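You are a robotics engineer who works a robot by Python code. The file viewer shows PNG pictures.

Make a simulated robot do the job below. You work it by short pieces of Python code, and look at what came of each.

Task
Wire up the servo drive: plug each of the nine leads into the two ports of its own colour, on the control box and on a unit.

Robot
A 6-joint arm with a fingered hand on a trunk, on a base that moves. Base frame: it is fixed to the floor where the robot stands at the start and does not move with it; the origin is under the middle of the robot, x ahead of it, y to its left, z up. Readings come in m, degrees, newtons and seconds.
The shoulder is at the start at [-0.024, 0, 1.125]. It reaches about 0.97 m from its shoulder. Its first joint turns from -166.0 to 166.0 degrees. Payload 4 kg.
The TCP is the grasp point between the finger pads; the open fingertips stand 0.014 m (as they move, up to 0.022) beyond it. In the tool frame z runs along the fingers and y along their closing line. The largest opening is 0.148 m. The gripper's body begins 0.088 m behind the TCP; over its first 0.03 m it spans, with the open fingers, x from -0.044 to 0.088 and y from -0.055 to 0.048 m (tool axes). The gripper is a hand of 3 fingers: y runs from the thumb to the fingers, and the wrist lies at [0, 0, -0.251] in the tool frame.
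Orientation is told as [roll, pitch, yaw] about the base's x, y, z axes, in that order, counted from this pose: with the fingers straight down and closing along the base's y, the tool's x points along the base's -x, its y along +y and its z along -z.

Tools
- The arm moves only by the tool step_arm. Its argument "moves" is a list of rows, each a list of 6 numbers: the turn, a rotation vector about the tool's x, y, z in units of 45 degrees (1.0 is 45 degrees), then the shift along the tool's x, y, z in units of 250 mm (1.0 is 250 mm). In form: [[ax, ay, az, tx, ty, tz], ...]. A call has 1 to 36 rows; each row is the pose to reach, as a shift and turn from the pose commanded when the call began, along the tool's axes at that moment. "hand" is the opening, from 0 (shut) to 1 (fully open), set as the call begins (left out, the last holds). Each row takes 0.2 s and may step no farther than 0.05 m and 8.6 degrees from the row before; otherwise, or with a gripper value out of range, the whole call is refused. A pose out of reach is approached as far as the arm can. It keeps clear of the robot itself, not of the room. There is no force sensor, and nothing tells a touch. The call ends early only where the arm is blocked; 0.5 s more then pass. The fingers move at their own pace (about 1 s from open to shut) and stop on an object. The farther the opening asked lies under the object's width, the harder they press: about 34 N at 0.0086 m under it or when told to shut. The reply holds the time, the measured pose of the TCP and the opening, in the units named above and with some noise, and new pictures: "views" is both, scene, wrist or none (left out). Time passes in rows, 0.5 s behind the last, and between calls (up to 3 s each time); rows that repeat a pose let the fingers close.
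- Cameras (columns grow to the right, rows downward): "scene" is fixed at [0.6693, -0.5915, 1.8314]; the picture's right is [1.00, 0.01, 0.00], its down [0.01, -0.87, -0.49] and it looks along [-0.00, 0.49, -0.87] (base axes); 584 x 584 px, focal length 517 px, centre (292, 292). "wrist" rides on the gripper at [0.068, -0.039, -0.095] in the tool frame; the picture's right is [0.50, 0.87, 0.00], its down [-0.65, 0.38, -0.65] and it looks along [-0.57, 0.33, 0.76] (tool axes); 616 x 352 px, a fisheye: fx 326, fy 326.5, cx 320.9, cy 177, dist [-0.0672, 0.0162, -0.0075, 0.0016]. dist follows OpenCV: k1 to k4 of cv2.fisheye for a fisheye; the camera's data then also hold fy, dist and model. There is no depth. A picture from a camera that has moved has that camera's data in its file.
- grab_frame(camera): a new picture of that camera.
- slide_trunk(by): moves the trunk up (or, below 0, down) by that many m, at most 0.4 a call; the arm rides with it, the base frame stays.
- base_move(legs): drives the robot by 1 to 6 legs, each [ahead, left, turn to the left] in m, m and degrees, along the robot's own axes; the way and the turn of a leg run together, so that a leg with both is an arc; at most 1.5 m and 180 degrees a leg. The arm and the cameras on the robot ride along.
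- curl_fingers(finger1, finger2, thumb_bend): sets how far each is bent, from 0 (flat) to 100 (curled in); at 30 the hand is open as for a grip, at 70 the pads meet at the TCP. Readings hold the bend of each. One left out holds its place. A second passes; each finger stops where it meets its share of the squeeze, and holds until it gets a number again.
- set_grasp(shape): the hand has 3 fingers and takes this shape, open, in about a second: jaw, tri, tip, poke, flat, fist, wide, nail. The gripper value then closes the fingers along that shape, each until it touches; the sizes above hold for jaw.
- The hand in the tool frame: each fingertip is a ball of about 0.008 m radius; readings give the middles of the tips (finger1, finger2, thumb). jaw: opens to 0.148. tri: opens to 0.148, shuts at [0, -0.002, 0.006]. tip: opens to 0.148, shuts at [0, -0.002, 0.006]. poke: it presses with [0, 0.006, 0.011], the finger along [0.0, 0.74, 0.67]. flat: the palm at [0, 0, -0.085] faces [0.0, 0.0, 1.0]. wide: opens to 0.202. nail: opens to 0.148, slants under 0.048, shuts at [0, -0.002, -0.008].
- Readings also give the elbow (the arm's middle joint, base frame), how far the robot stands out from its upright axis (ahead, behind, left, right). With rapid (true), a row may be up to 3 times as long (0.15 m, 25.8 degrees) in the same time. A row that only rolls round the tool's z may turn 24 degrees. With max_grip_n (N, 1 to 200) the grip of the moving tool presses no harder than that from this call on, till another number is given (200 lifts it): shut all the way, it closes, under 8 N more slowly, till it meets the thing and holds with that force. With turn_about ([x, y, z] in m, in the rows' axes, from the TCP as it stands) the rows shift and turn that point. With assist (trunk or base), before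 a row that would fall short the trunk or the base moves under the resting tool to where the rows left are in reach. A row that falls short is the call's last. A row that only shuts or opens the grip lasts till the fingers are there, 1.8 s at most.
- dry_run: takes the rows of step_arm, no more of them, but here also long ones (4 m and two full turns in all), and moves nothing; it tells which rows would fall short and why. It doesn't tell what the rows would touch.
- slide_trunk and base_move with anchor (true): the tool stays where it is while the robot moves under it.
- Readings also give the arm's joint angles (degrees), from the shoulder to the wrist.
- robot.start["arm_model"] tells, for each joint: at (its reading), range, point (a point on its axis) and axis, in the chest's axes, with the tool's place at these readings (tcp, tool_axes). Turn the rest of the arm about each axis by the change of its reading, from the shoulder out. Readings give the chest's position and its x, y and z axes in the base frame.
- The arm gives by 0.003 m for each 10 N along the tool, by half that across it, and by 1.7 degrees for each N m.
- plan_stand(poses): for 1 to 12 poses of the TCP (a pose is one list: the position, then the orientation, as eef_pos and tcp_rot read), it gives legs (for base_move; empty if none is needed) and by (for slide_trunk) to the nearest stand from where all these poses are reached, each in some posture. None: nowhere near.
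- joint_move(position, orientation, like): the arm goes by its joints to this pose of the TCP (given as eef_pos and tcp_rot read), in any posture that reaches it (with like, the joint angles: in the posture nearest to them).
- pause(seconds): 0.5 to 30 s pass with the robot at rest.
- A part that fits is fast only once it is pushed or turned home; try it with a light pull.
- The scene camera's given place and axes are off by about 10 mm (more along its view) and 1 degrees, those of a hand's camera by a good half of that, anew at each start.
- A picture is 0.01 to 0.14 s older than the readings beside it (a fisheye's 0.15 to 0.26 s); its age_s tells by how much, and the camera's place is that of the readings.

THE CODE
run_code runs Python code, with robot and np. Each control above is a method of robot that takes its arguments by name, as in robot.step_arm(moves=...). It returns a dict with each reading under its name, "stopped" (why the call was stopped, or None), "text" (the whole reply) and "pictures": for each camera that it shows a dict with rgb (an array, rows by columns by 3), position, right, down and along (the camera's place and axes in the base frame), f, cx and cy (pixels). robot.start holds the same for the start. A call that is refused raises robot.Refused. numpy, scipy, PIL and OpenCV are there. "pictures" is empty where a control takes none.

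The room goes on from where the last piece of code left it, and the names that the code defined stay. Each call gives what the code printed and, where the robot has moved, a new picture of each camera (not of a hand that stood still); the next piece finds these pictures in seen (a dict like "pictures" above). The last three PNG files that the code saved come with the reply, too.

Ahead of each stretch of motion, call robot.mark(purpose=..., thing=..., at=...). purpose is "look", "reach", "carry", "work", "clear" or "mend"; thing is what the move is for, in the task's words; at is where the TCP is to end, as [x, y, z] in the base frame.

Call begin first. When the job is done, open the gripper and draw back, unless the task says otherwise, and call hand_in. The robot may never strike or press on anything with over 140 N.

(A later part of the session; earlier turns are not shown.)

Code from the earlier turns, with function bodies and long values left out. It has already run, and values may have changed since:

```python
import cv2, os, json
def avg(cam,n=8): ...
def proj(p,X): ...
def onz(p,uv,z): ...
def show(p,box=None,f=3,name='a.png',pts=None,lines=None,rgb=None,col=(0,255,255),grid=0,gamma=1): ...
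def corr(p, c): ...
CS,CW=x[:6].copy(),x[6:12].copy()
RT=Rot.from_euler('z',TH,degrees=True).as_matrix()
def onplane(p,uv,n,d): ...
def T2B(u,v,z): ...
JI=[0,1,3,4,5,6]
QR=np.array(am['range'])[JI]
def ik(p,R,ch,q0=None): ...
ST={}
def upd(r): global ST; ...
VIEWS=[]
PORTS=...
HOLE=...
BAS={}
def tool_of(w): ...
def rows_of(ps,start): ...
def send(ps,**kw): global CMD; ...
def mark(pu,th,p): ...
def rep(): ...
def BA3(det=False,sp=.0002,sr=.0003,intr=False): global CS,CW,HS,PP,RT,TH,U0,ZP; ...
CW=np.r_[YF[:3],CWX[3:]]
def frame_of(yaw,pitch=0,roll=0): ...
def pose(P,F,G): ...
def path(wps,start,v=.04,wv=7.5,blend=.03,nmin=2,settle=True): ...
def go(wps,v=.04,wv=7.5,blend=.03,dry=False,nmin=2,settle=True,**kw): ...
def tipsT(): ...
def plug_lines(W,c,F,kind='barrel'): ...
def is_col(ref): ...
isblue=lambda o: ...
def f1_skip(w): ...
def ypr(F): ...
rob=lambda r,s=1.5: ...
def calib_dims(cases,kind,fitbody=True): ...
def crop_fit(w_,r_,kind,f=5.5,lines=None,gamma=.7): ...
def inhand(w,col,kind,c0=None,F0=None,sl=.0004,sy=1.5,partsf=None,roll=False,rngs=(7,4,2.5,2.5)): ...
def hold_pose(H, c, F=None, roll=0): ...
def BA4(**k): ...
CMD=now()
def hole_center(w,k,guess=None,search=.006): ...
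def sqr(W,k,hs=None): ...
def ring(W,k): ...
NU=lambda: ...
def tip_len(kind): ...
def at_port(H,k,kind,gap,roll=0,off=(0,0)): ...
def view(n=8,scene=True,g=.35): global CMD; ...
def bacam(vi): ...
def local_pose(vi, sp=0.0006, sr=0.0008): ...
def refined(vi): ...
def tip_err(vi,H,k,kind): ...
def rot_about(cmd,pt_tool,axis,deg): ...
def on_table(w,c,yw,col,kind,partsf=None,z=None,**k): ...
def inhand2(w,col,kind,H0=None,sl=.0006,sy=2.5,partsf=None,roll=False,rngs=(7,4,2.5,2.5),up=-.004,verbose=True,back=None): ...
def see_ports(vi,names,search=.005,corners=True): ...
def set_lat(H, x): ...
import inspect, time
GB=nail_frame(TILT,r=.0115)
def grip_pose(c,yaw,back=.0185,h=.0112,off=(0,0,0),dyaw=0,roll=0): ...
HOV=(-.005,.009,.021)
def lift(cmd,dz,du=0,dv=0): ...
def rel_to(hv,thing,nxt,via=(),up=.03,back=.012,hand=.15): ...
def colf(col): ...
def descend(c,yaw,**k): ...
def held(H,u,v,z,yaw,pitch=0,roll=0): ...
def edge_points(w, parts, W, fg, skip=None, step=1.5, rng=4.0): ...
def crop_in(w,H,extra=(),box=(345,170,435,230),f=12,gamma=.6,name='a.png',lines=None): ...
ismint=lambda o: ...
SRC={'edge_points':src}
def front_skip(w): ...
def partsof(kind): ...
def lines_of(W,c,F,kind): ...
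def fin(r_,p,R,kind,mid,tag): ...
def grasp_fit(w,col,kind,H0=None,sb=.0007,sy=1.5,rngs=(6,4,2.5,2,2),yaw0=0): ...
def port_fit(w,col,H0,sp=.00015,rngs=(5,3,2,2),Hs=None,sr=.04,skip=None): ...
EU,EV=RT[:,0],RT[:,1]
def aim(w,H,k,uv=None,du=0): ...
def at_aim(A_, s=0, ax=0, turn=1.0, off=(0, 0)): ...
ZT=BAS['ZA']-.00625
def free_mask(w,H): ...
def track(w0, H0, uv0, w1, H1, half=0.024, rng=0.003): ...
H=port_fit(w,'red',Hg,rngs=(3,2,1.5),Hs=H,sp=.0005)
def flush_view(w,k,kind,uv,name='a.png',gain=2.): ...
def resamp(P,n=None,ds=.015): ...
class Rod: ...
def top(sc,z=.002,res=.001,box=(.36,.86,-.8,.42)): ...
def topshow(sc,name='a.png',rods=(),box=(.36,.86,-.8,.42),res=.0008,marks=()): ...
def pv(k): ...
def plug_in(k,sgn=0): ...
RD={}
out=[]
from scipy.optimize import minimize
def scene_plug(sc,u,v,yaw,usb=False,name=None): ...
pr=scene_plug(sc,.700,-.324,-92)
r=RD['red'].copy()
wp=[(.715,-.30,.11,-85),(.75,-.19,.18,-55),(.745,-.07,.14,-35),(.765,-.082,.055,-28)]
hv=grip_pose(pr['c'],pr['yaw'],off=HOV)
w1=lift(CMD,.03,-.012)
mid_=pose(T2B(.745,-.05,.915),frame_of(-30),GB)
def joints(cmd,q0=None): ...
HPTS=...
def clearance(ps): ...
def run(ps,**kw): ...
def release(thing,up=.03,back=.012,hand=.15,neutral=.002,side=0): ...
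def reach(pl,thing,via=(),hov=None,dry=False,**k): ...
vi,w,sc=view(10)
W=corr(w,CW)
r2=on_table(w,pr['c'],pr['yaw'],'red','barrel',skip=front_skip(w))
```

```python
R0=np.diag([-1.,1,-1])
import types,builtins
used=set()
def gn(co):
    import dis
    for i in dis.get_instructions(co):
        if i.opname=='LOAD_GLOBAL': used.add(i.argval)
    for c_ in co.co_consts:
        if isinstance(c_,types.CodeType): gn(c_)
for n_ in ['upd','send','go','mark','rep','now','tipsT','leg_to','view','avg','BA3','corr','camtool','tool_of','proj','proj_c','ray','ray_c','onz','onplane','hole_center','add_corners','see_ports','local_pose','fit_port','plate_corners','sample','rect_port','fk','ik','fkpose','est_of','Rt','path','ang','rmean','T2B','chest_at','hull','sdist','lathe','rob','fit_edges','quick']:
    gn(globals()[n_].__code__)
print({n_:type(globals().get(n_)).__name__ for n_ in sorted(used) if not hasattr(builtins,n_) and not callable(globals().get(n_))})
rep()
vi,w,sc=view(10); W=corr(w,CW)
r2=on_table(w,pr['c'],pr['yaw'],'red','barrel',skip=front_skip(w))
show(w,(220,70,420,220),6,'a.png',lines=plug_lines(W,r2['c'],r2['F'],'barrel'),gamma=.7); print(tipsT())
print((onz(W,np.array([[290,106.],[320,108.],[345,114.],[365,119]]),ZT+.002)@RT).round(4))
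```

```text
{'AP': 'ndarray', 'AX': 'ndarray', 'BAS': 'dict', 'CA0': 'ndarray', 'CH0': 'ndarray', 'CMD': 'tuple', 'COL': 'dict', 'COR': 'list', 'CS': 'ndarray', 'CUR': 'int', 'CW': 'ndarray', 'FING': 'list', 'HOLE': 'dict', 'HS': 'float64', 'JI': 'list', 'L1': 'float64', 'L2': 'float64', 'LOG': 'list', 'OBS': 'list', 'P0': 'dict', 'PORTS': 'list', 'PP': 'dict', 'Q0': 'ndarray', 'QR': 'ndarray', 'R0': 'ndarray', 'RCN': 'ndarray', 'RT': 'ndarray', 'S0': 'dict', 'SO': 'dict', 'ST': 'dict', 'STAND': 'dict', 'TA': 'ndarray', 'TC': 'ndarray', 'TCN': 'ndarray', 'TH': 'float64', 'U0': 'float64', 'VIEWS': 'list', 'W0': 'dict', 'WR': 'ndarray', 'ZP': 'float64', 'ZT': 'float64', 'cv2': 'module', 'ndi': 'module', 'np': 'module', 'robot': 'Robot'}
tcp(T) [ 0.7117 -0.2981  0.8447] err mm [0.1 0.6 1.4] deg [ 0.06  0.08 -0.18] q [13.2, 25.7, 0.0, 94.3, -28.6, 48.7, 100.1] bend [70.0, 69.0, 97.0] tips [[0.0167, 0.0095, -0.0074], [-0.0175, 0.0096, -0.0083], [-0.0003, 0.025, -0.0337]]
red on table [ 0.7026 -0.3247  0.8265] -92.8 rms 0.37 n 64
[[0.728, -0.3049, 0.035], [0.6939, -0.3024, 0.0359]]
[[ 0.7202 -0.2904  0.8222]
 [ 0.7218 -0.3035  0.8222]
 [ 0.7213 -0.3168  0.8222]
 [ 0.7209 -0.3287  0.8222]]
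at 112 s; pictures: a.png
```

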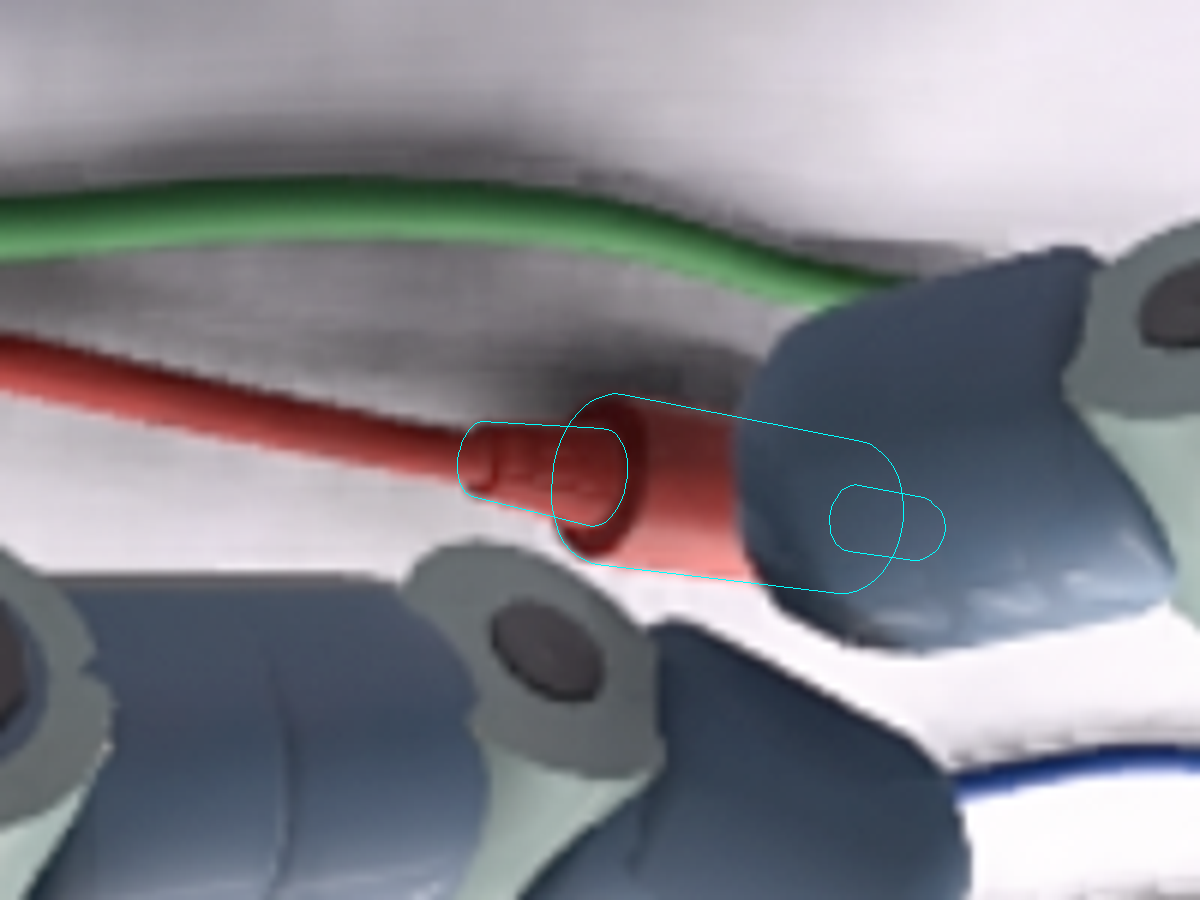

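```python
def nowavg(n=6):
    ps=[]
    for i in range(n):
        r=robot.grab_frame(camera='wrist'); w_=r['pictures']['wrist']; ps.append(tool_of(w_)[0])
    return np.mean(ps,0),np.std(ps,0)
print(nowavg(),CMD[0],ST['eef_pos'])
g=descend(r2['c'],r2['yaw'],h=.0099,off=(0,-.0025,0)); rep(); print(tipsT())
vi,w,sc=view(6,False,None); W=corr(w,CW)
r3=on_table(w,r2['c'],r2['yaw'],'red','barrel',skip=front_skip(w))
show(w,(250,90,490,270),5,'a.png',lines=plug_lines(W,r2['c'],r2['F'],'barrel'),gamma=.8)
```

```text
(array([ 0.77167267, -0.00943708,  0.84439333]), array([0., 0., 0.])) [ 0.77163414 -0.00918508  0.84373936] [0.7714, -0.008, 0.8444]
tcp(T) [ 0.701  -0.3033  0.8222] err mm [-0.2  0.5  1.2] deg [ 0.04  0.11 -0.13] q [13.9, 26.6, 0.0, 97.4, -30.4, 44.6, 101.4] bend [70.0, 69.0, 100.0] tips [[0.0167, 0.0095, -0.0074], [-0.0175, 0.0096, -0.0083], [-0.0005, 0.0286, -0.0395]]
[[0.7174, -0.3099, 0.0125], [0.6832, -0.3078, 0.0134]]
red on table [ 0.7008 -0.3251  0.8265] -93.7 rms 0.39 n 86
at 114 s; pictures: scene, wrist, a.png
```

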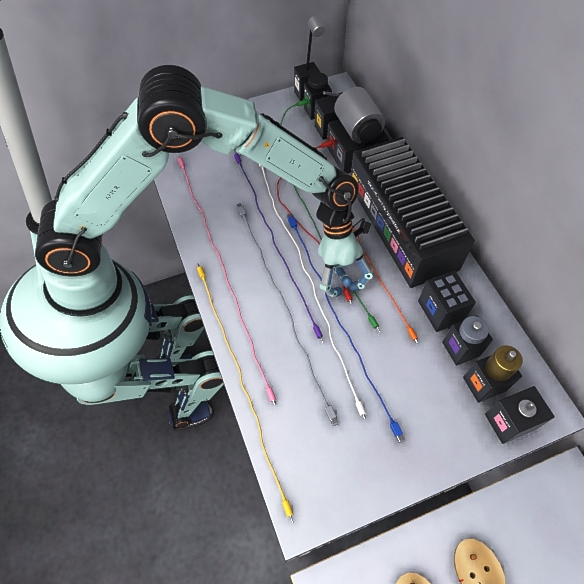

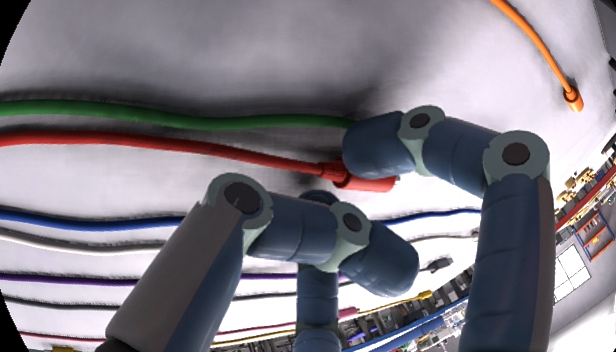

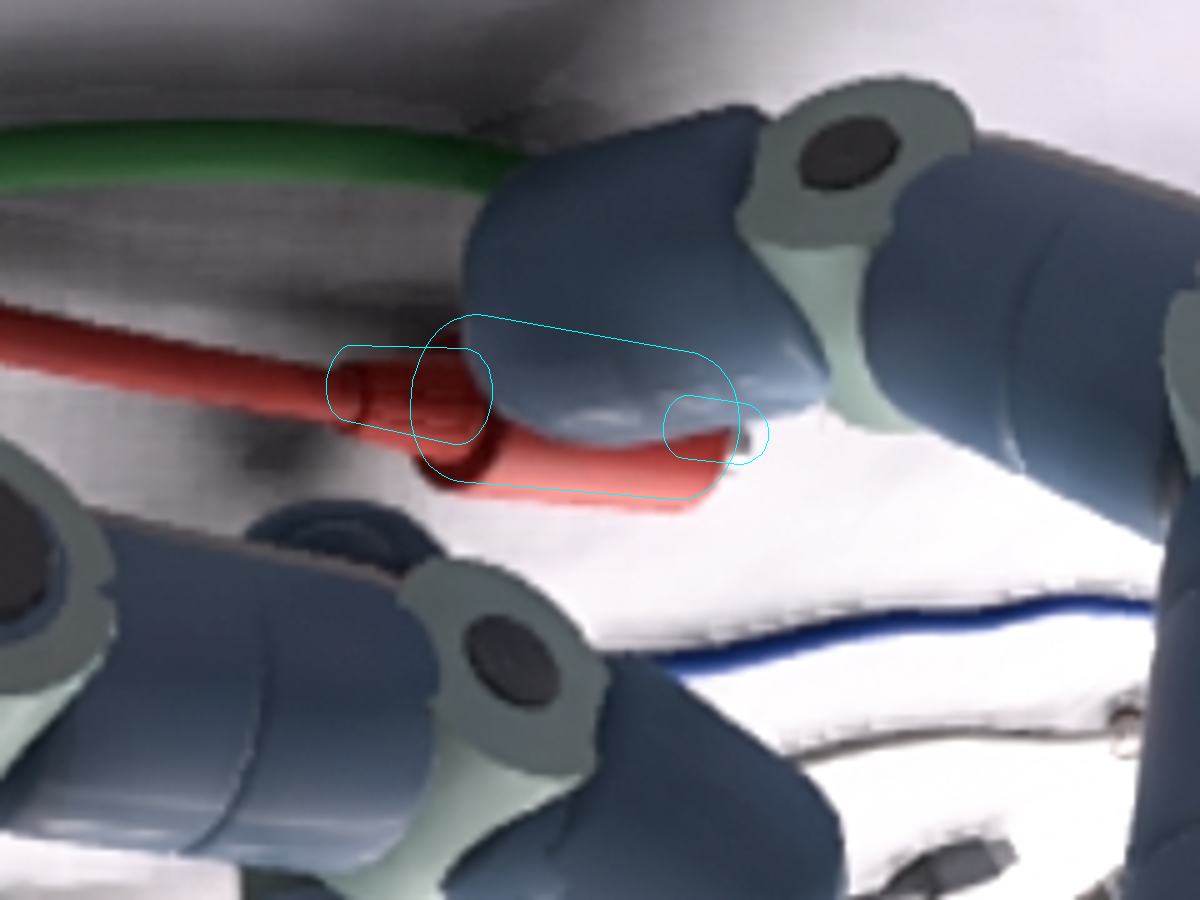

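```python
def close_on(col,kind,**k):
    upd(robot.curl_fingers(finger1=100,finger2=100)); rep(); print(tipsT())
    vi,w,sc=view(12,False,None); Hg=grasp_fit(w,col,kind,**k); crop_in(w,Hg,box=(290,140,440,240),f=7,gamma=.8); return Hg,w
Hg,w=close_on('red','barrel')
```

```text
tcp(T) [ 0.701  -0.3035  0.8222] err mm [-0.1  0.4  1.3] deg [ 0.04  0.11 -0.12] q [13.9, 26.6, 0.0, 97.4, -30.5, 44.6, 101.4] bend [75.0, 75.0, 100.0] tips [[0.0105, 0.0017, -0.0119], [-0.0112, 0.0026, -0.0118], [-0.0005, 0.0286, -0.0395]]
[[0.7117, -0.3007, 0.0135], [0.69, -0.3005, 0.0139]]
grasp tip [-0.8 40.7  5.3] px [397.7 194.6] c rel. tips [20.  -0.2 -2. ] yaw -0.3 tilt 21.3 roll -0.0 rms 0.48 n 10 world [ 0.6996 -0.3206  0.8329] [-93.2   2.7  -0.1]
at 115 s; pictures: scene, wrist, a.png
```

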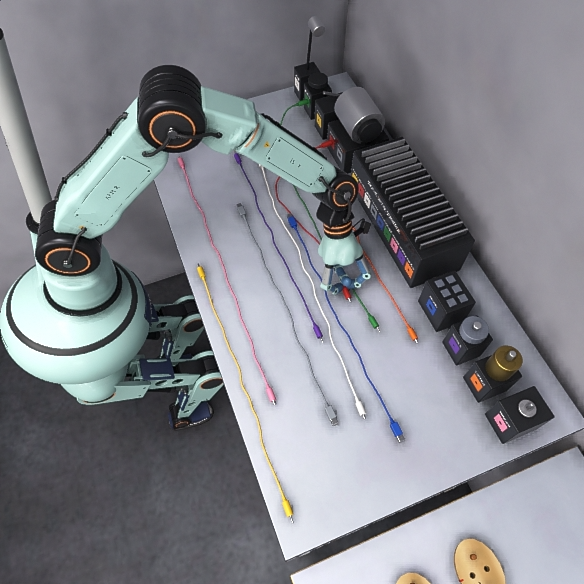

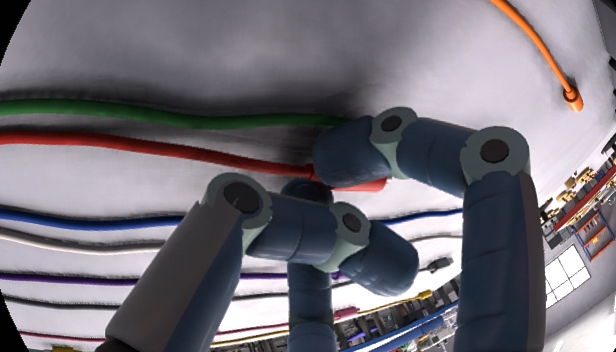

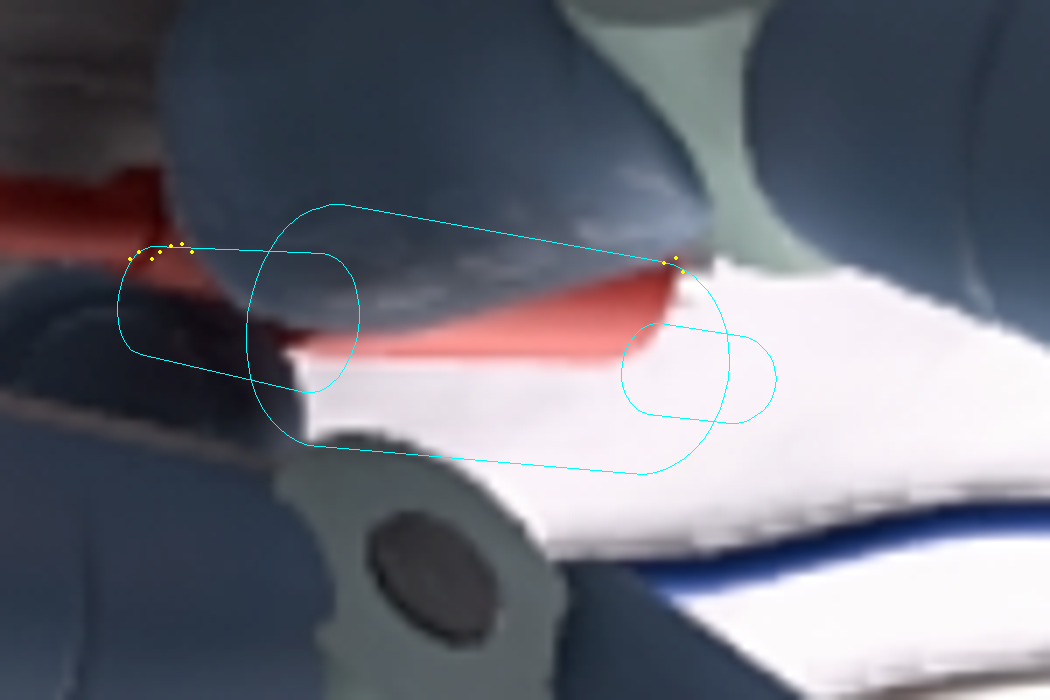

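```python
W=corr(w,CW); p,R=tool_of(w)
r4=on_table(w,r3['c']+.004*EV,r3['yaw'],'red','barrel',skip=front_skip(w)); r4['kind']='barrel'
crop_in(w,r4,box=(290,140,440,240),f=7,gamma=.8)
for t in ST['fingertips'][:2]: print(((p+R@np.array(t)-r4['c'])@r4['F']*1000).round(1))
wq=VIEWS[-2][0]; p,R=tool_of(wq)
for t in wq['st']['fingertips'][:2]: print('before',((p+R@np.array(t)-r3['c'])@r3['F']*1000).round(1))
for i,v in enumerate(VIEWS[44:]):
    print(44+i,v[0]['st']['clock'],v[0]['st']['fingertips'][:2],(tool_of(v[0])[0]@RT).round(4))
wq=VIEWS[46][0]; rq=on_table(wq,T2B(.6949,.2347+.0015,.8265),78,'red','barrel',skip=front_skip(wq)); p,R=tool_of(wq)
for t in wq['st']['fingertips'][:2]: print('red L before',((p+R@np.array(t)-rq['c'])@rq['F']*1000).round(1))
```

```text
red on table [ 0.7005 -0.3198  0.8265] -90.6 rms 0.50 n 72
[-19.2  11.    7.3]
[-19.2 -10.7   7.6]
before [-16.2  15.6   6.3]
before [-16.  -18.6   7.2]
44 85.1 [[0.0081, 0.0031, -0.0134], [-0.008, 0.0051, -0.0103]] [0.7984 0.2481 0.8542]
45 90.6 [[0.0169, 0.0101, -0.0076], [-0.017, 0.0099, -0.0082]] [0.6804 0.2127 0.8436]
46 92.3 [[0.0169, 0.0101, -0.0076], [-0.017, 0.0099, -0.0082]] [0.6906 0.2155 0.823 ]
47 94.2 [[0.0081, 0.0014, -0.015], [-0.0085, 0.0018, -0.0146]] [0.69   0.2161 0.8216]
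48 97.5 [[0.0081, 0.0014, -0.015], [-0.0088, 0.0005, -0.0146]] [0.7915 0.0841 0.8538]
49 98.8 [[0.0081, 0.0014, -0.015], [-0.0088, 0.0005, -0.0146]] [0.7985 0.0862 0.8548]
50 100.6 [[0.0081, 0.0014, -0.015], [-0.0089, 0.0009, -0.0153]] [0.8043 0.0847 0.853 ]
51 102.0 [[0.0067, -0.0018, -0.0164], [-0.0085, -0.0025, -0.0153]] [0.8104 0.0849 0.8523]
52 103.5 [[0.0067, -0.0018, -0.0164], [-0.0084, -0.0036, -0.0165]] [0.8153 0.0856 0.8528]
53 104.6 [[0.0078, -0.0033, -0.0166], [-0.0084, -0.0036, -0.0165]] [0.816  0.0857 0.8525]
54 105.9 [[0.0072, 0.0034, -0.0147], [-0.0093, 0.0019, -0.0142]] [0.8085 0.0857 0.8535]
55 112.1 [[0.0167, 0.0095, -0.0074], [-0.0175, 0.0096, -0.0083]] [ 0.7116 -0.2985  0.8437]
56 113.7 [[0.0167, 0.0095, -0.0074], [-0.0175, 0.0096, -0.0083]] [ 0.701  -0.3033  0.8222]
57 114.8 [[0.0105, 0.0017, -0.0119], [-0.0112, 0.0026, -0.0118]] [ 0.701  -0.3035  0.8222]
red on table [0.6941 0.2364 0.8265] 78.1 rms 0.32 n 91
red L before [-14.9  16.    7.6]
red L before [-15.4 -17.9   8. ]
at 115 s; pictures: a.png
```

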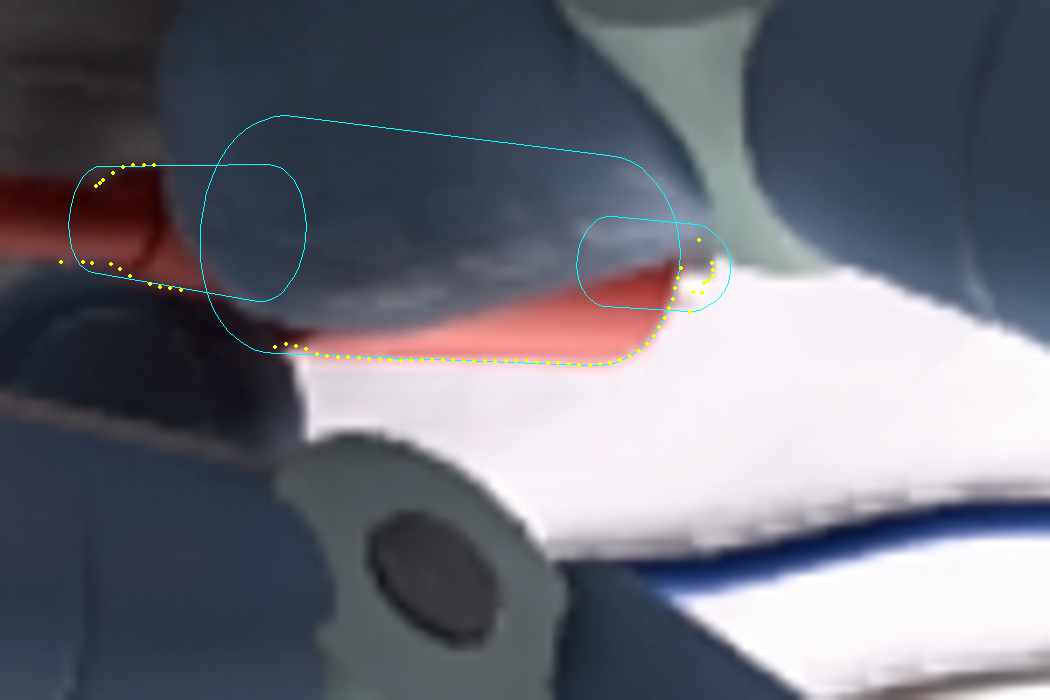

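```python
r=robot.grab_frame(camera='wrist'); print({k_:v for k_,v in r.items() if k_ not in('pictures',)})
w_=avg('wrist',8); print(np.abs(w_['f32']-w['f32']).mean()); show(w_,(290,100,440,240),7,'a.png',gamma=.6)
```

```text
{'stopped': None, 'text': 'taken', 'taken': ''}
2.362806804346222
at 115 s; pictures: a.png
```

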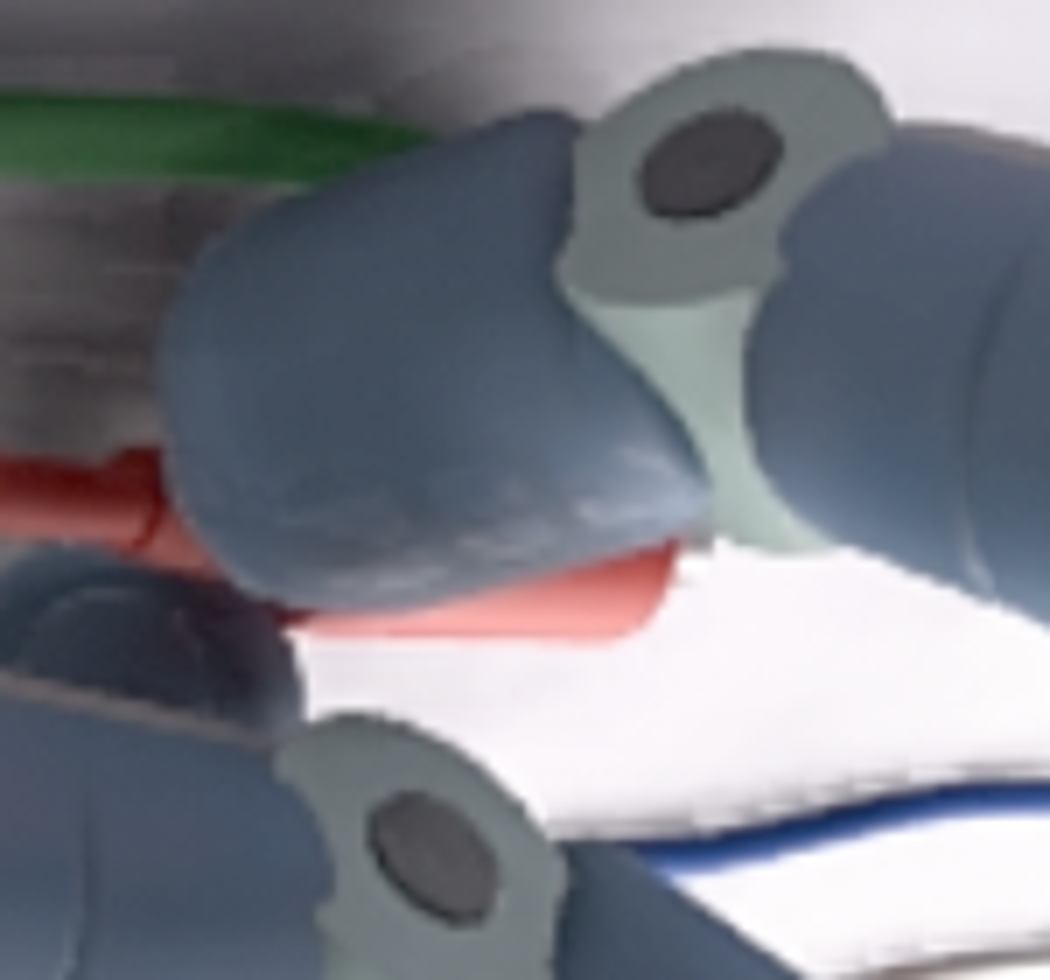

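```python
Hg,w=close_on('red','barrel')
```

```text
tcp(T) [ 0.701  -0.3034  0.8222] err mm [-0.2  0.5  1.3] deg [ 0.04  0.11 -0.13] q [13.9, 26.6, 0.0, 97.4, -30.4, 44.6, 101.4] bend [75.0, 75.0, 100.0] tips [[0.0105, 0.0017, -0.0119], [-0.0112, 0.0026, -0.0118], [0.0, 0.0281, -0.0382]]
[[0.7116, -0.3006, 0.0135], [0.6899, -0.3004, 0.0138]]
grasp tip [-0.4 41.6  4.8] px [400.  195.5] c rel. tips [20.6 -0.  -1. ] yaw -0.0 tilt 21.6 roll 0.0 rms 0.39 n 9 world [ 0.6997 -0.3211  0.8338] [-92.9   2.4  -0.1]
at 116 s; pictures: scene, wrist, a.png
```

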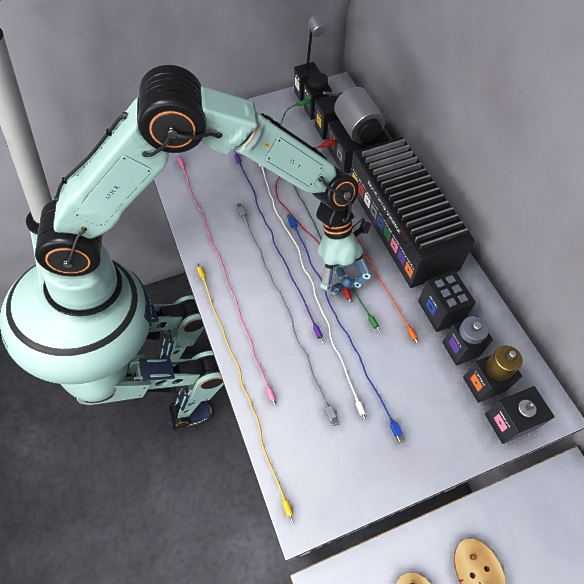

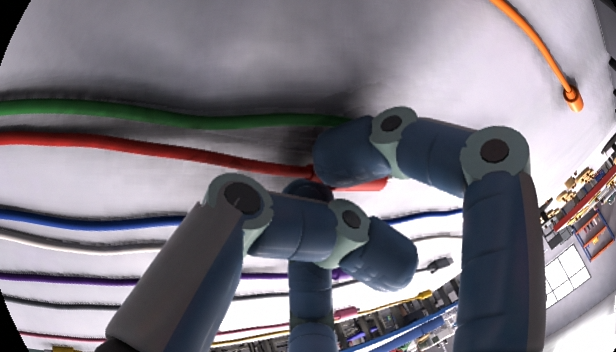

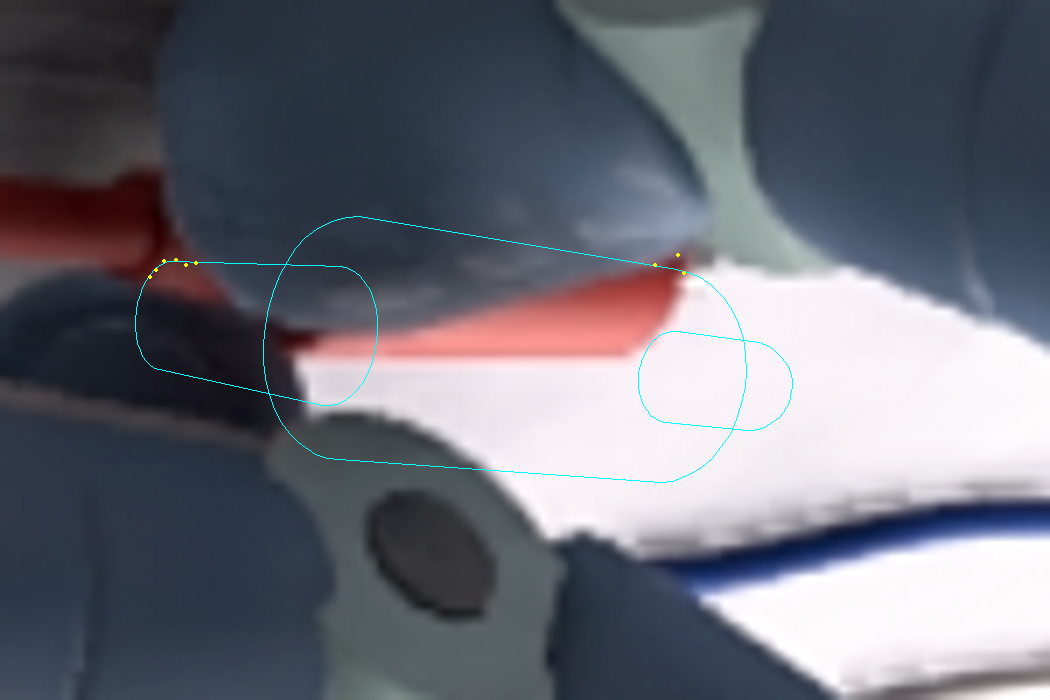

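```python
mark('mend','red lead, right plug: grip the boot anew',CMD[0])
g0=CMD; hv=(g0[0]+frame_of(-92)@np.array([-.005,.004,.021]),g0[1])
send([g0,lift(g0,.003),(g0[0]*.5+hv[0]*.5,g0[1]),hv,hv],hand=.15)
upd(robot.curl_fingers(thumb_bend=100)); rep()
vi,w,sc=view(10,False,None); W=corr(w,CW)
r2=on_table(w,r4['c'],r4['yaw'],'red','barrel',skip=front_skip(w)); r2['kind']='barrel'
crop_in(w,r2,box=(250,90,420,220),f=6,gamma=.8); print(tipsT())
```

```text
tcp(T) [ 0.7051 -0.2993  0.843 ] err mm [-0.2 -0.3  1.1] deg [ 0.    0.11 -0.14] q [13.5, 24.9, 0.0, 96.2, -29.1, 47.3, 99.8] bend [70.0, 70.0, 100.0] tips [[0.0161, 0.0091, -0.0075], [-0.017, 0.0085, -0.0072], [-0.0002, 0.0277, -0.0394]]
red on table [ 0.7013 -0.3202  0.8265] -92.7 rms 0.36 n 69
[[0.7209, -0.3054, 0.0333], [0.6879, -0.3033, 0.0329]]
at 118 s; pictures: scene, wrist, a.png
```

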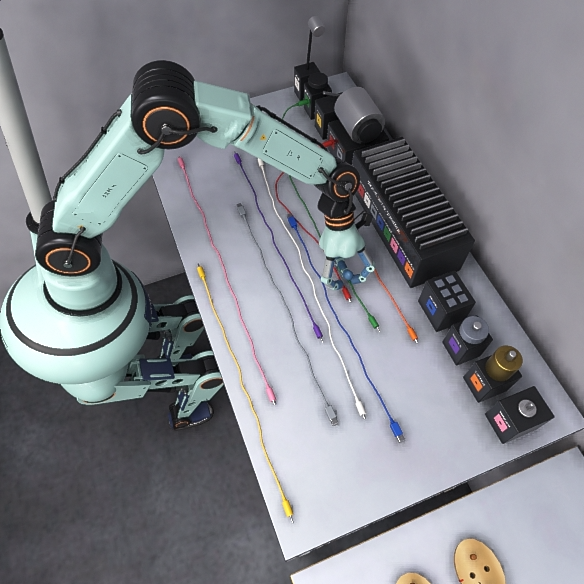

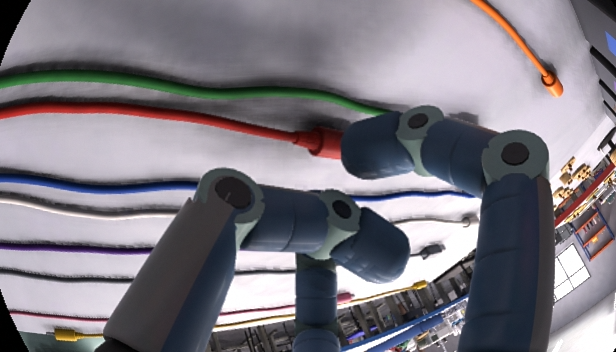

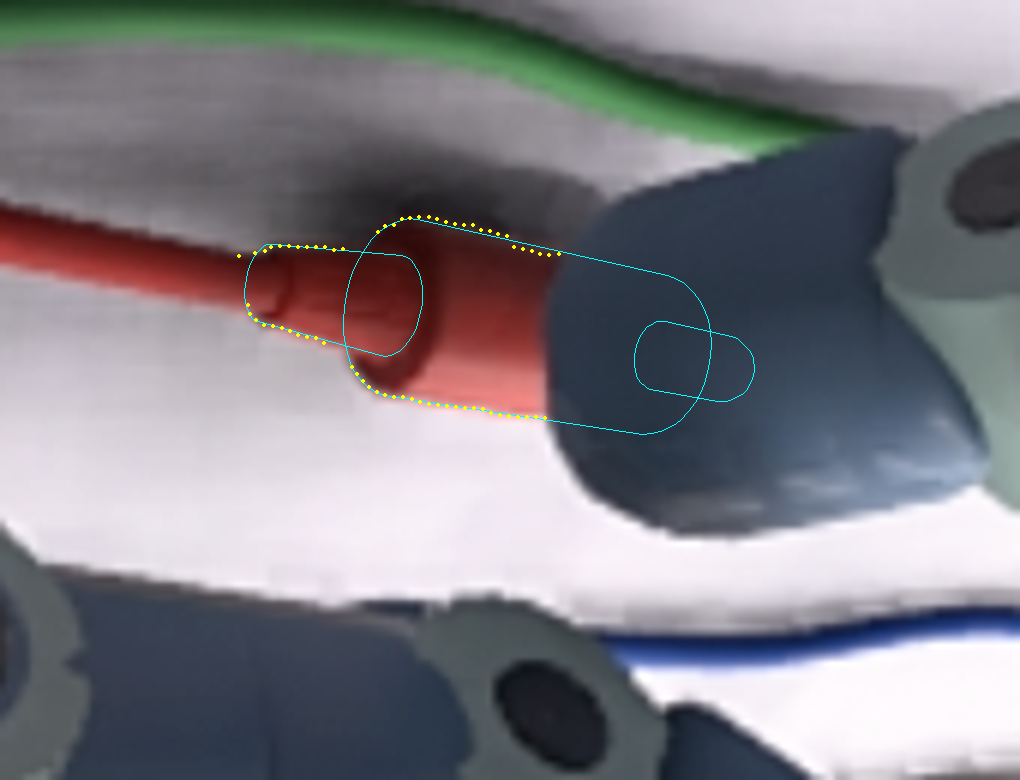

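```python
g=descend(r2['c'],r2['yaw'],back=.0205,h=.0086,off=(0,-.001,0)); rep(); print(tipsT())
vi,w,sc=view(6,False,None); r3=on_table(w,r2['c'],r2['yaw'],'red','barrel',skip=front_skip(w)); p,R=tool_of(w)
for t in ST['fingertips'][:2]: print('before',((p+R@np.array(t)-r3['c'])@r3['F']*1000).round(1))
Hg,w=close_on('red','barrel')
```

```text
tcp(T) [ 0.7008 -0.2962  0.8197] err mm [-0.6  1.3  0.1] deg [ 0.03  0.06 -0.19] q [13.2, 26.6, 0.0, 97.9, -30.8, 44.6, 102.4] bend [70.0, 70.0, 100.0] tips [[0.0161, 0.0091, -0.0075], [-0.017, 0.0085, -0.0072], [-0.0002, 0.0277, -0.0394]]
[[0.7167, -0.3023, 0.01], [0.6836, -0.3002, 0.0096]]
red on table [ 0.7007 -0.3193  0.8264] -92.6 rms 0.44 n 89
before [-17.8  15.2   3.8]
before [-18.4 -17.9   3.3]
tcp(T) [ 0.701  -0.2963  0.8198] err mm [-0.4  1.1  0.2] deg [ 0.03  0.07 -0.19] q [13.2, 26.6, 0.0, 97.8, -30.8, 44.6, 102.4] bend [77.0, 77.0, 100.0] tips [[0.0079, -0.0002, -0.0157], [-0.007, -0.0003, -0.015], [-0.0002, 0.0277, -0.0394]]
[[0.7093, -0.2902, 0.0138], [0.6944, -0.2896, 0.0132]]
grasp tip [ 1.6 39.5  2.6] px [400.2 194.4] c rel. tips [21.3  0.5 -3.4] yaw 0.9 tilt 19.7 roll 0.0 rms 0.60 n 63 world [ 0.7016 -0.3114  0.8319] [-92.    4.2  -0.1]
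at 121 s; pictures: scene, wrist, a.png
```

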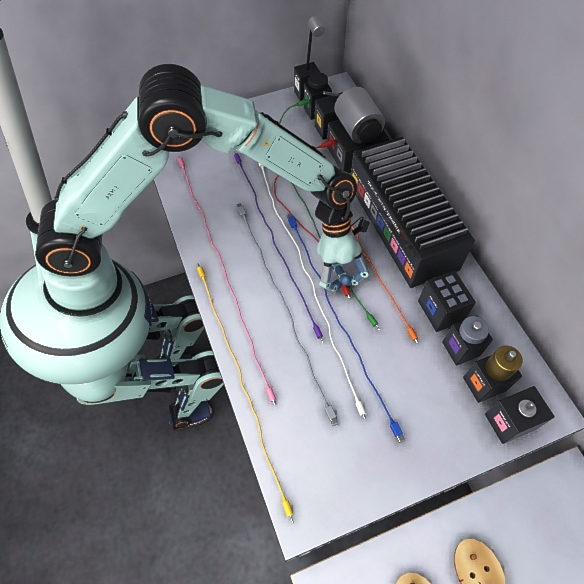

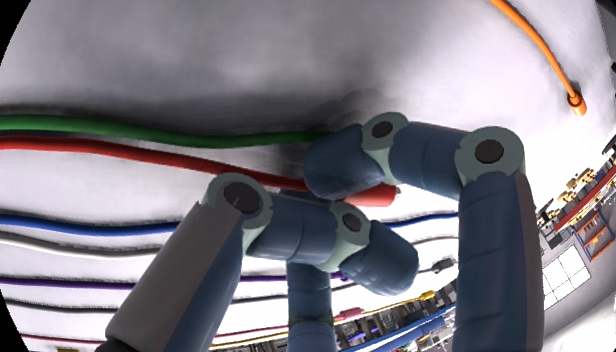

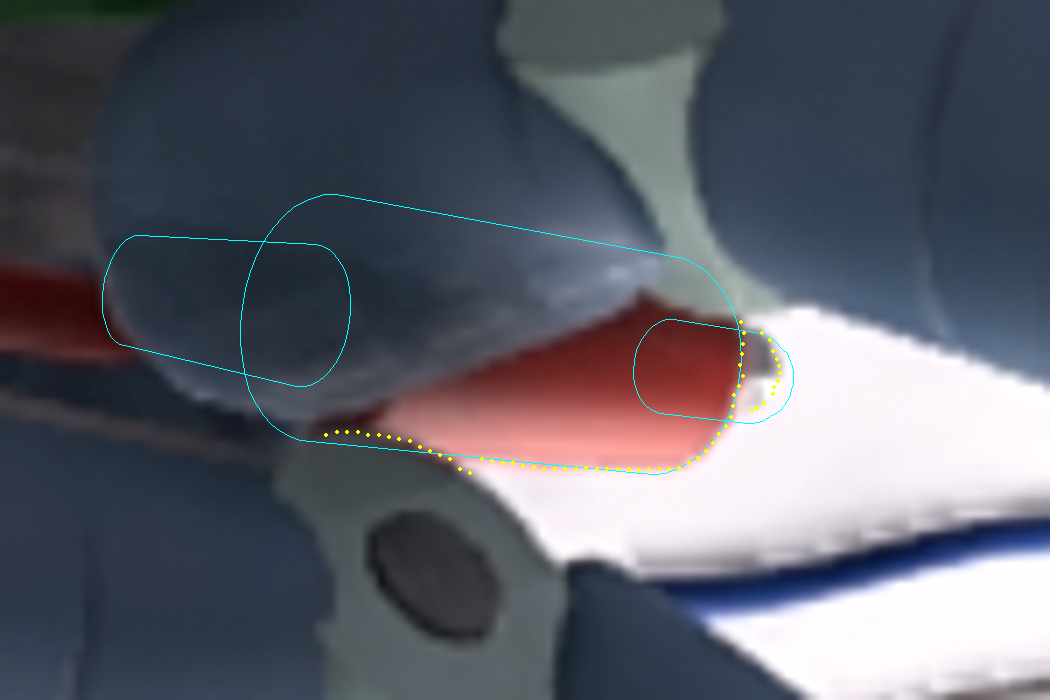

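```python
def hand_skip(w): return lambda e,o:ismint(o) or isblue(o) or (e[0]<364 and e[1]>192) or (o.min()>238 and e[0]>397)
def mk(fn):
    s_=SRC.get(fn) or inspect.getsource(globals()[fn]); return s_
for fn in('grasp_fit','port_fit'):
    SRC[fn]=mk(fn).replace('front_skip(w)','hand_skip(w)'); exec(SRC[fn])
Hg=grasp_fit(w,'red','barrel',Hg); H=Hg
k='c_red'; mark('carry','red lead, plug to the control box',at_port(H,k,'barrel',-.009)[0])
wps=[held(H,q[0],q[1],ZT+q[2],q[3]) for q in [(.704,-.308,.035,-92),(.715,-.29,.11,-85),(.75,-.19,.18,-55),(.745,-.07,.14,-35),(.765,-.082,.055,-28)]]+[at_port(H,k,'barrel',.03,off=(.001,.002)),at_port(H,k,'barrel',.011)]
ps=path(wps,CMD,.04,7.5,.025); clearance(ps); print([(p@RT).round(3).tolist() for p,R in ps[:4]])
send(ps[:3]); vi,w,sc=view(6,True,None); show(w,None,2,'a.png',gamma=.8); print(ST['fingertips'])
```

```text
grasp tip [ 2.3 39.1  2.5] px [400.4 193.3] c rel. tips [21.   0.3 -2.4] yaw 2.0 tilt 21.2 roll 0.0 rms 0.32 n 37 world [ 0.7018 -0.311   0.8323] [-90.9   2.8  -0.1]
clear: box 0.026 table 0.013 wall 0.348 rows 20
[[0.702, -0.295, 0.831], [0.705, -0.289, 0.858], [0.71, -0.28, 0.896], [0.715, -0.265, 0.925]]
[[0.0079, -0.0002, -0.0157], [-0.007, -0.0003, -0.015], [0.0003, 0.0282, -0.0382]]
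at 122 s; pictures: scene, wrist, a.png
```

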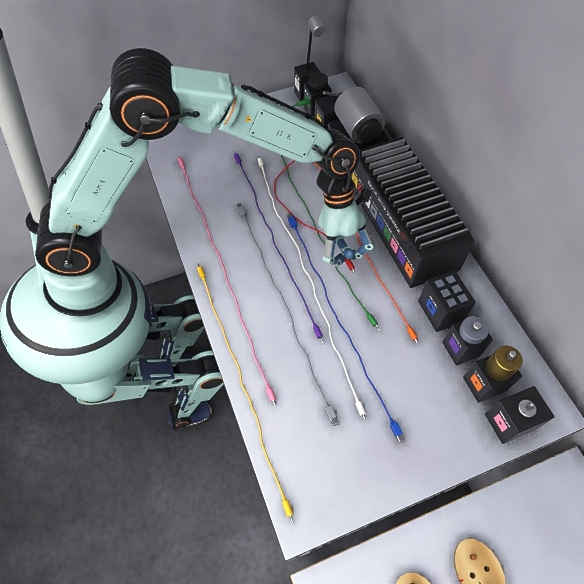

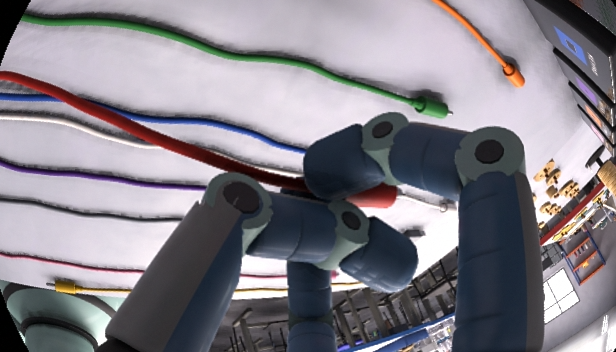

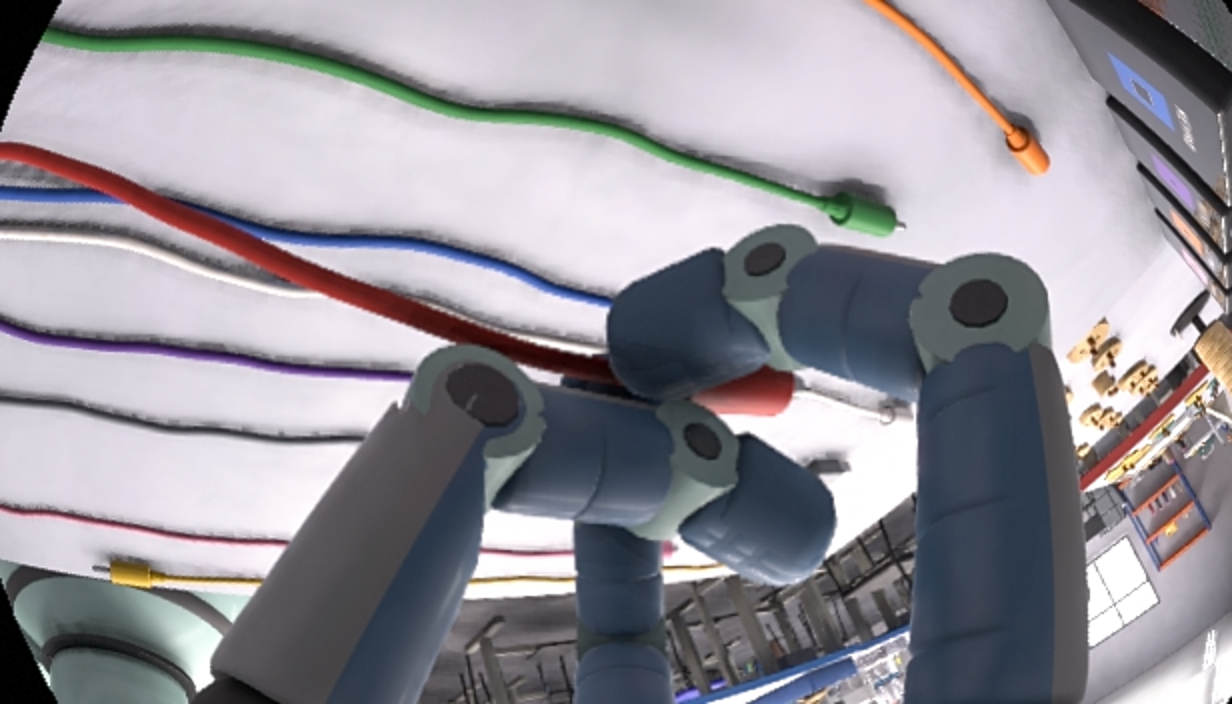

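```python
ps=path(wps[1:],CMD,.04,7.5,.025); run(ps); rep()
def look_port(col,k,Hg,Hs=None,ba=True,box=(345,165,440,235)):
    vi,w,sc=view(20,True); see_ports(vi,PORTS)
    if ba: BA4()
    H=port_fit(w,col,Hg,Hs=Hs); A_=aim(w,H,k); A_['w']=w; crop_in(w,H,[ring(corr(w,CW),k)],lines=lines_of(H['W'],H['c'],H['F'],H['kind']),box=box,f=11)
    return H,A_,w,sc
H,A1,w,sc=look_port('red',k,Hg)
topshow(sc,'b.png')
```

```text
tcp(T) [ 0.7907 -0.0894  0.8533] err mm [-1.   0.2  0.8] deg [-0.02 -0.15  0.03] q [0.8, 20.5, 0.0, 101.0, -0.7, 25.9, 1.9] bend [77.0, 77.0, 100.0] tips [[0.0083, 0.0009, -0.0145], [-0.007, -0.0003, -0.015], [0.0003, 0.0282, -0.0382]]
['c_pur 0.81 [-2.  -0.7]', 'c_pink+ 0.90 [-1.6 -0.7]', 'c_grey 0.68 [-1.6  0.3]', 'c_red 0.89 [-1.3 -1. ]']
cost 123.3 n 511 CW [ 0.0012  0.0019  0.0028 -0.0003  0.0034 -0.0035] sd [0.0002 0.0007 0.0007 0.0007 0.001  0.001 ]
  TH 22.04 U0 0.8402 ZP 0.8640 ZA 0.8262 [0.0013 0.0005 0.0009 0.0009] stand [-0.0011 -0.0043  0.005   0.0059 -0.0046  0.0116] intr [0. 0. 0.] HS 0.01456 pitch 0.03489
port tip [ 3.7 39.6  0.9] px [404.  194.6] c rel. tips [20.2  0.1 -2.1] yaw 4.0 tilt 18.9 roll -0.0 rms 0.56 n 51 world [ 0.8066 -0.0875  0.8654] [ 2.   2.3 -0. ]
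hole px [413.8 194.7] score 0.89 map off [ 0.  -0.6 -0.7] tip-hole [-11.46   2.68   2.96] ray [ 0.77 -0.46 -0.43]
at 126 s; pictures: scene, wrist, a.png, b.png
```

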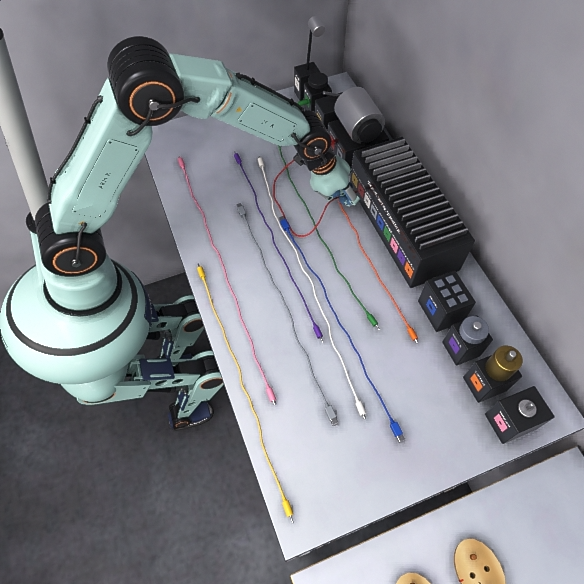

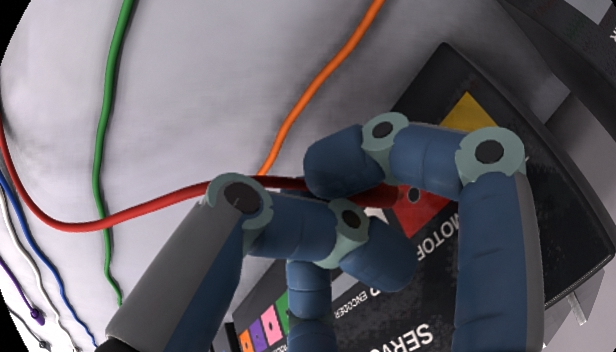

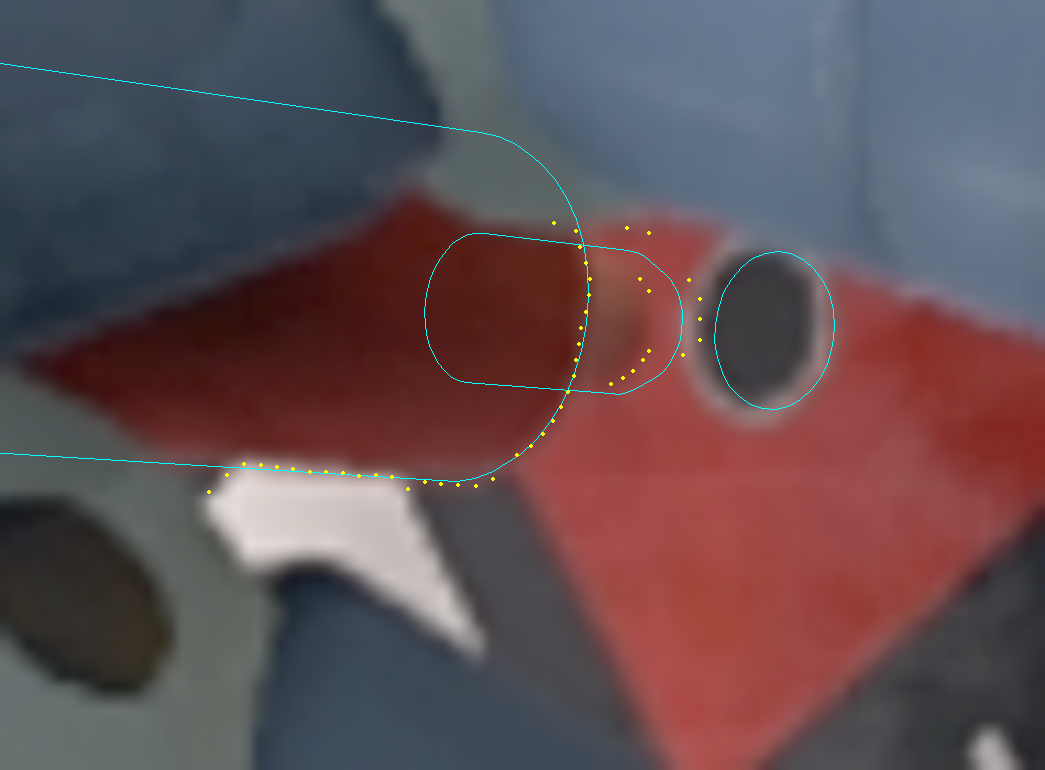

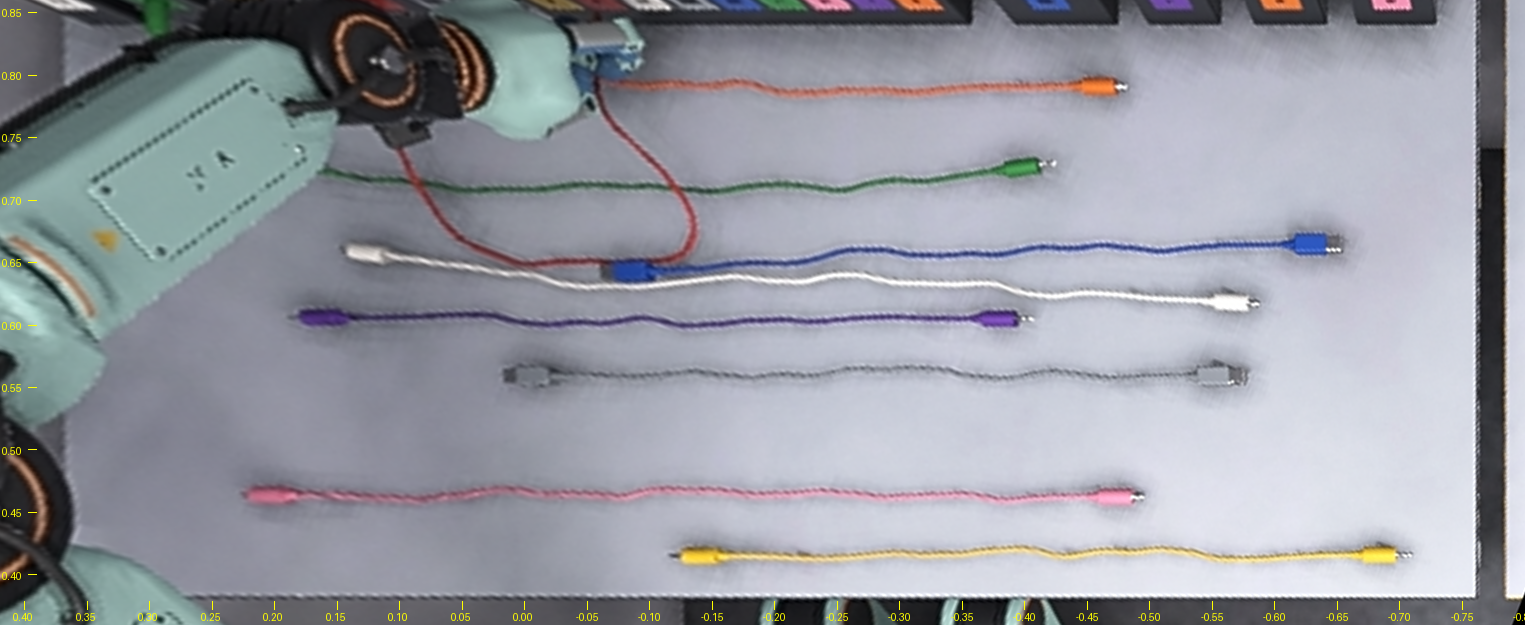

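```python
def hole_skip(w,k,uv):
    W=corr(w,CW); Xh=onplane(W,np.array([uv]),RT[:,0],U0)[0]; h=HOLE[k]; base=hand_skip(w)
    def sk(e,o):
        q=(onplane(W,np.array([e]),RT[:,0],U0)[0]-Xh)@RT
        near=(abs(q[1])<h[0]+.0015 and abs(q[2])<h[1]+.0015) if len(h)==2 else np.hypot(q[1],q[2])<h[0]+.0016
        return near or base(e,o) or e[1]<187
    return sk
for sp in(.00015,.0005,.002):
    H=port_fit(w,'red',Hg,Hs=Hg,sp=sp,rngs=(3,2.5,2,2),skip=hole_skip(w,k,A1['uv']))
crop_in(w,H,box=(345,165,440,235),f=11)
wg=VIEWS[-3][0]; crop_in(wg,Hg,box=(345,165,440,235),f=11,name='b.png',gamma=1.5)
```

```text
port tip [ 3.5 39.6  1. ] px [403.7 194.6] c rel. tips [20.2  0.1 -2.1] yaw 3.7 tilt 19.1 roll 0.0 rms 0.46 n 41 world [ 0.8066 -0.0875  0.8653] [ 1.7  2.2 -0. ]
port tip [ 3.4 39.6  1.2] px [403.6 194.5] c rel. tips [20.3  0.2 -1.9] yaw 3.5 tilt 19.5 roll 0.0 rms 0.50 n 42 world [ 0.8067 -0.0876  0.8653] [ 1.5  1.7 -0. ]
port tip [ 1.  40.6  3.5] px [400.6 195.2] c rel. tips [22.   1.7 -1.1] yaw -1.8 tilt 22.9 roll 0.0 rms 0.35 n 44 world [ 0.8084 -0.088   0.8649] [-3.8 -1.7 -0. ]
at 126 s; pictures: a.png, b.png
```

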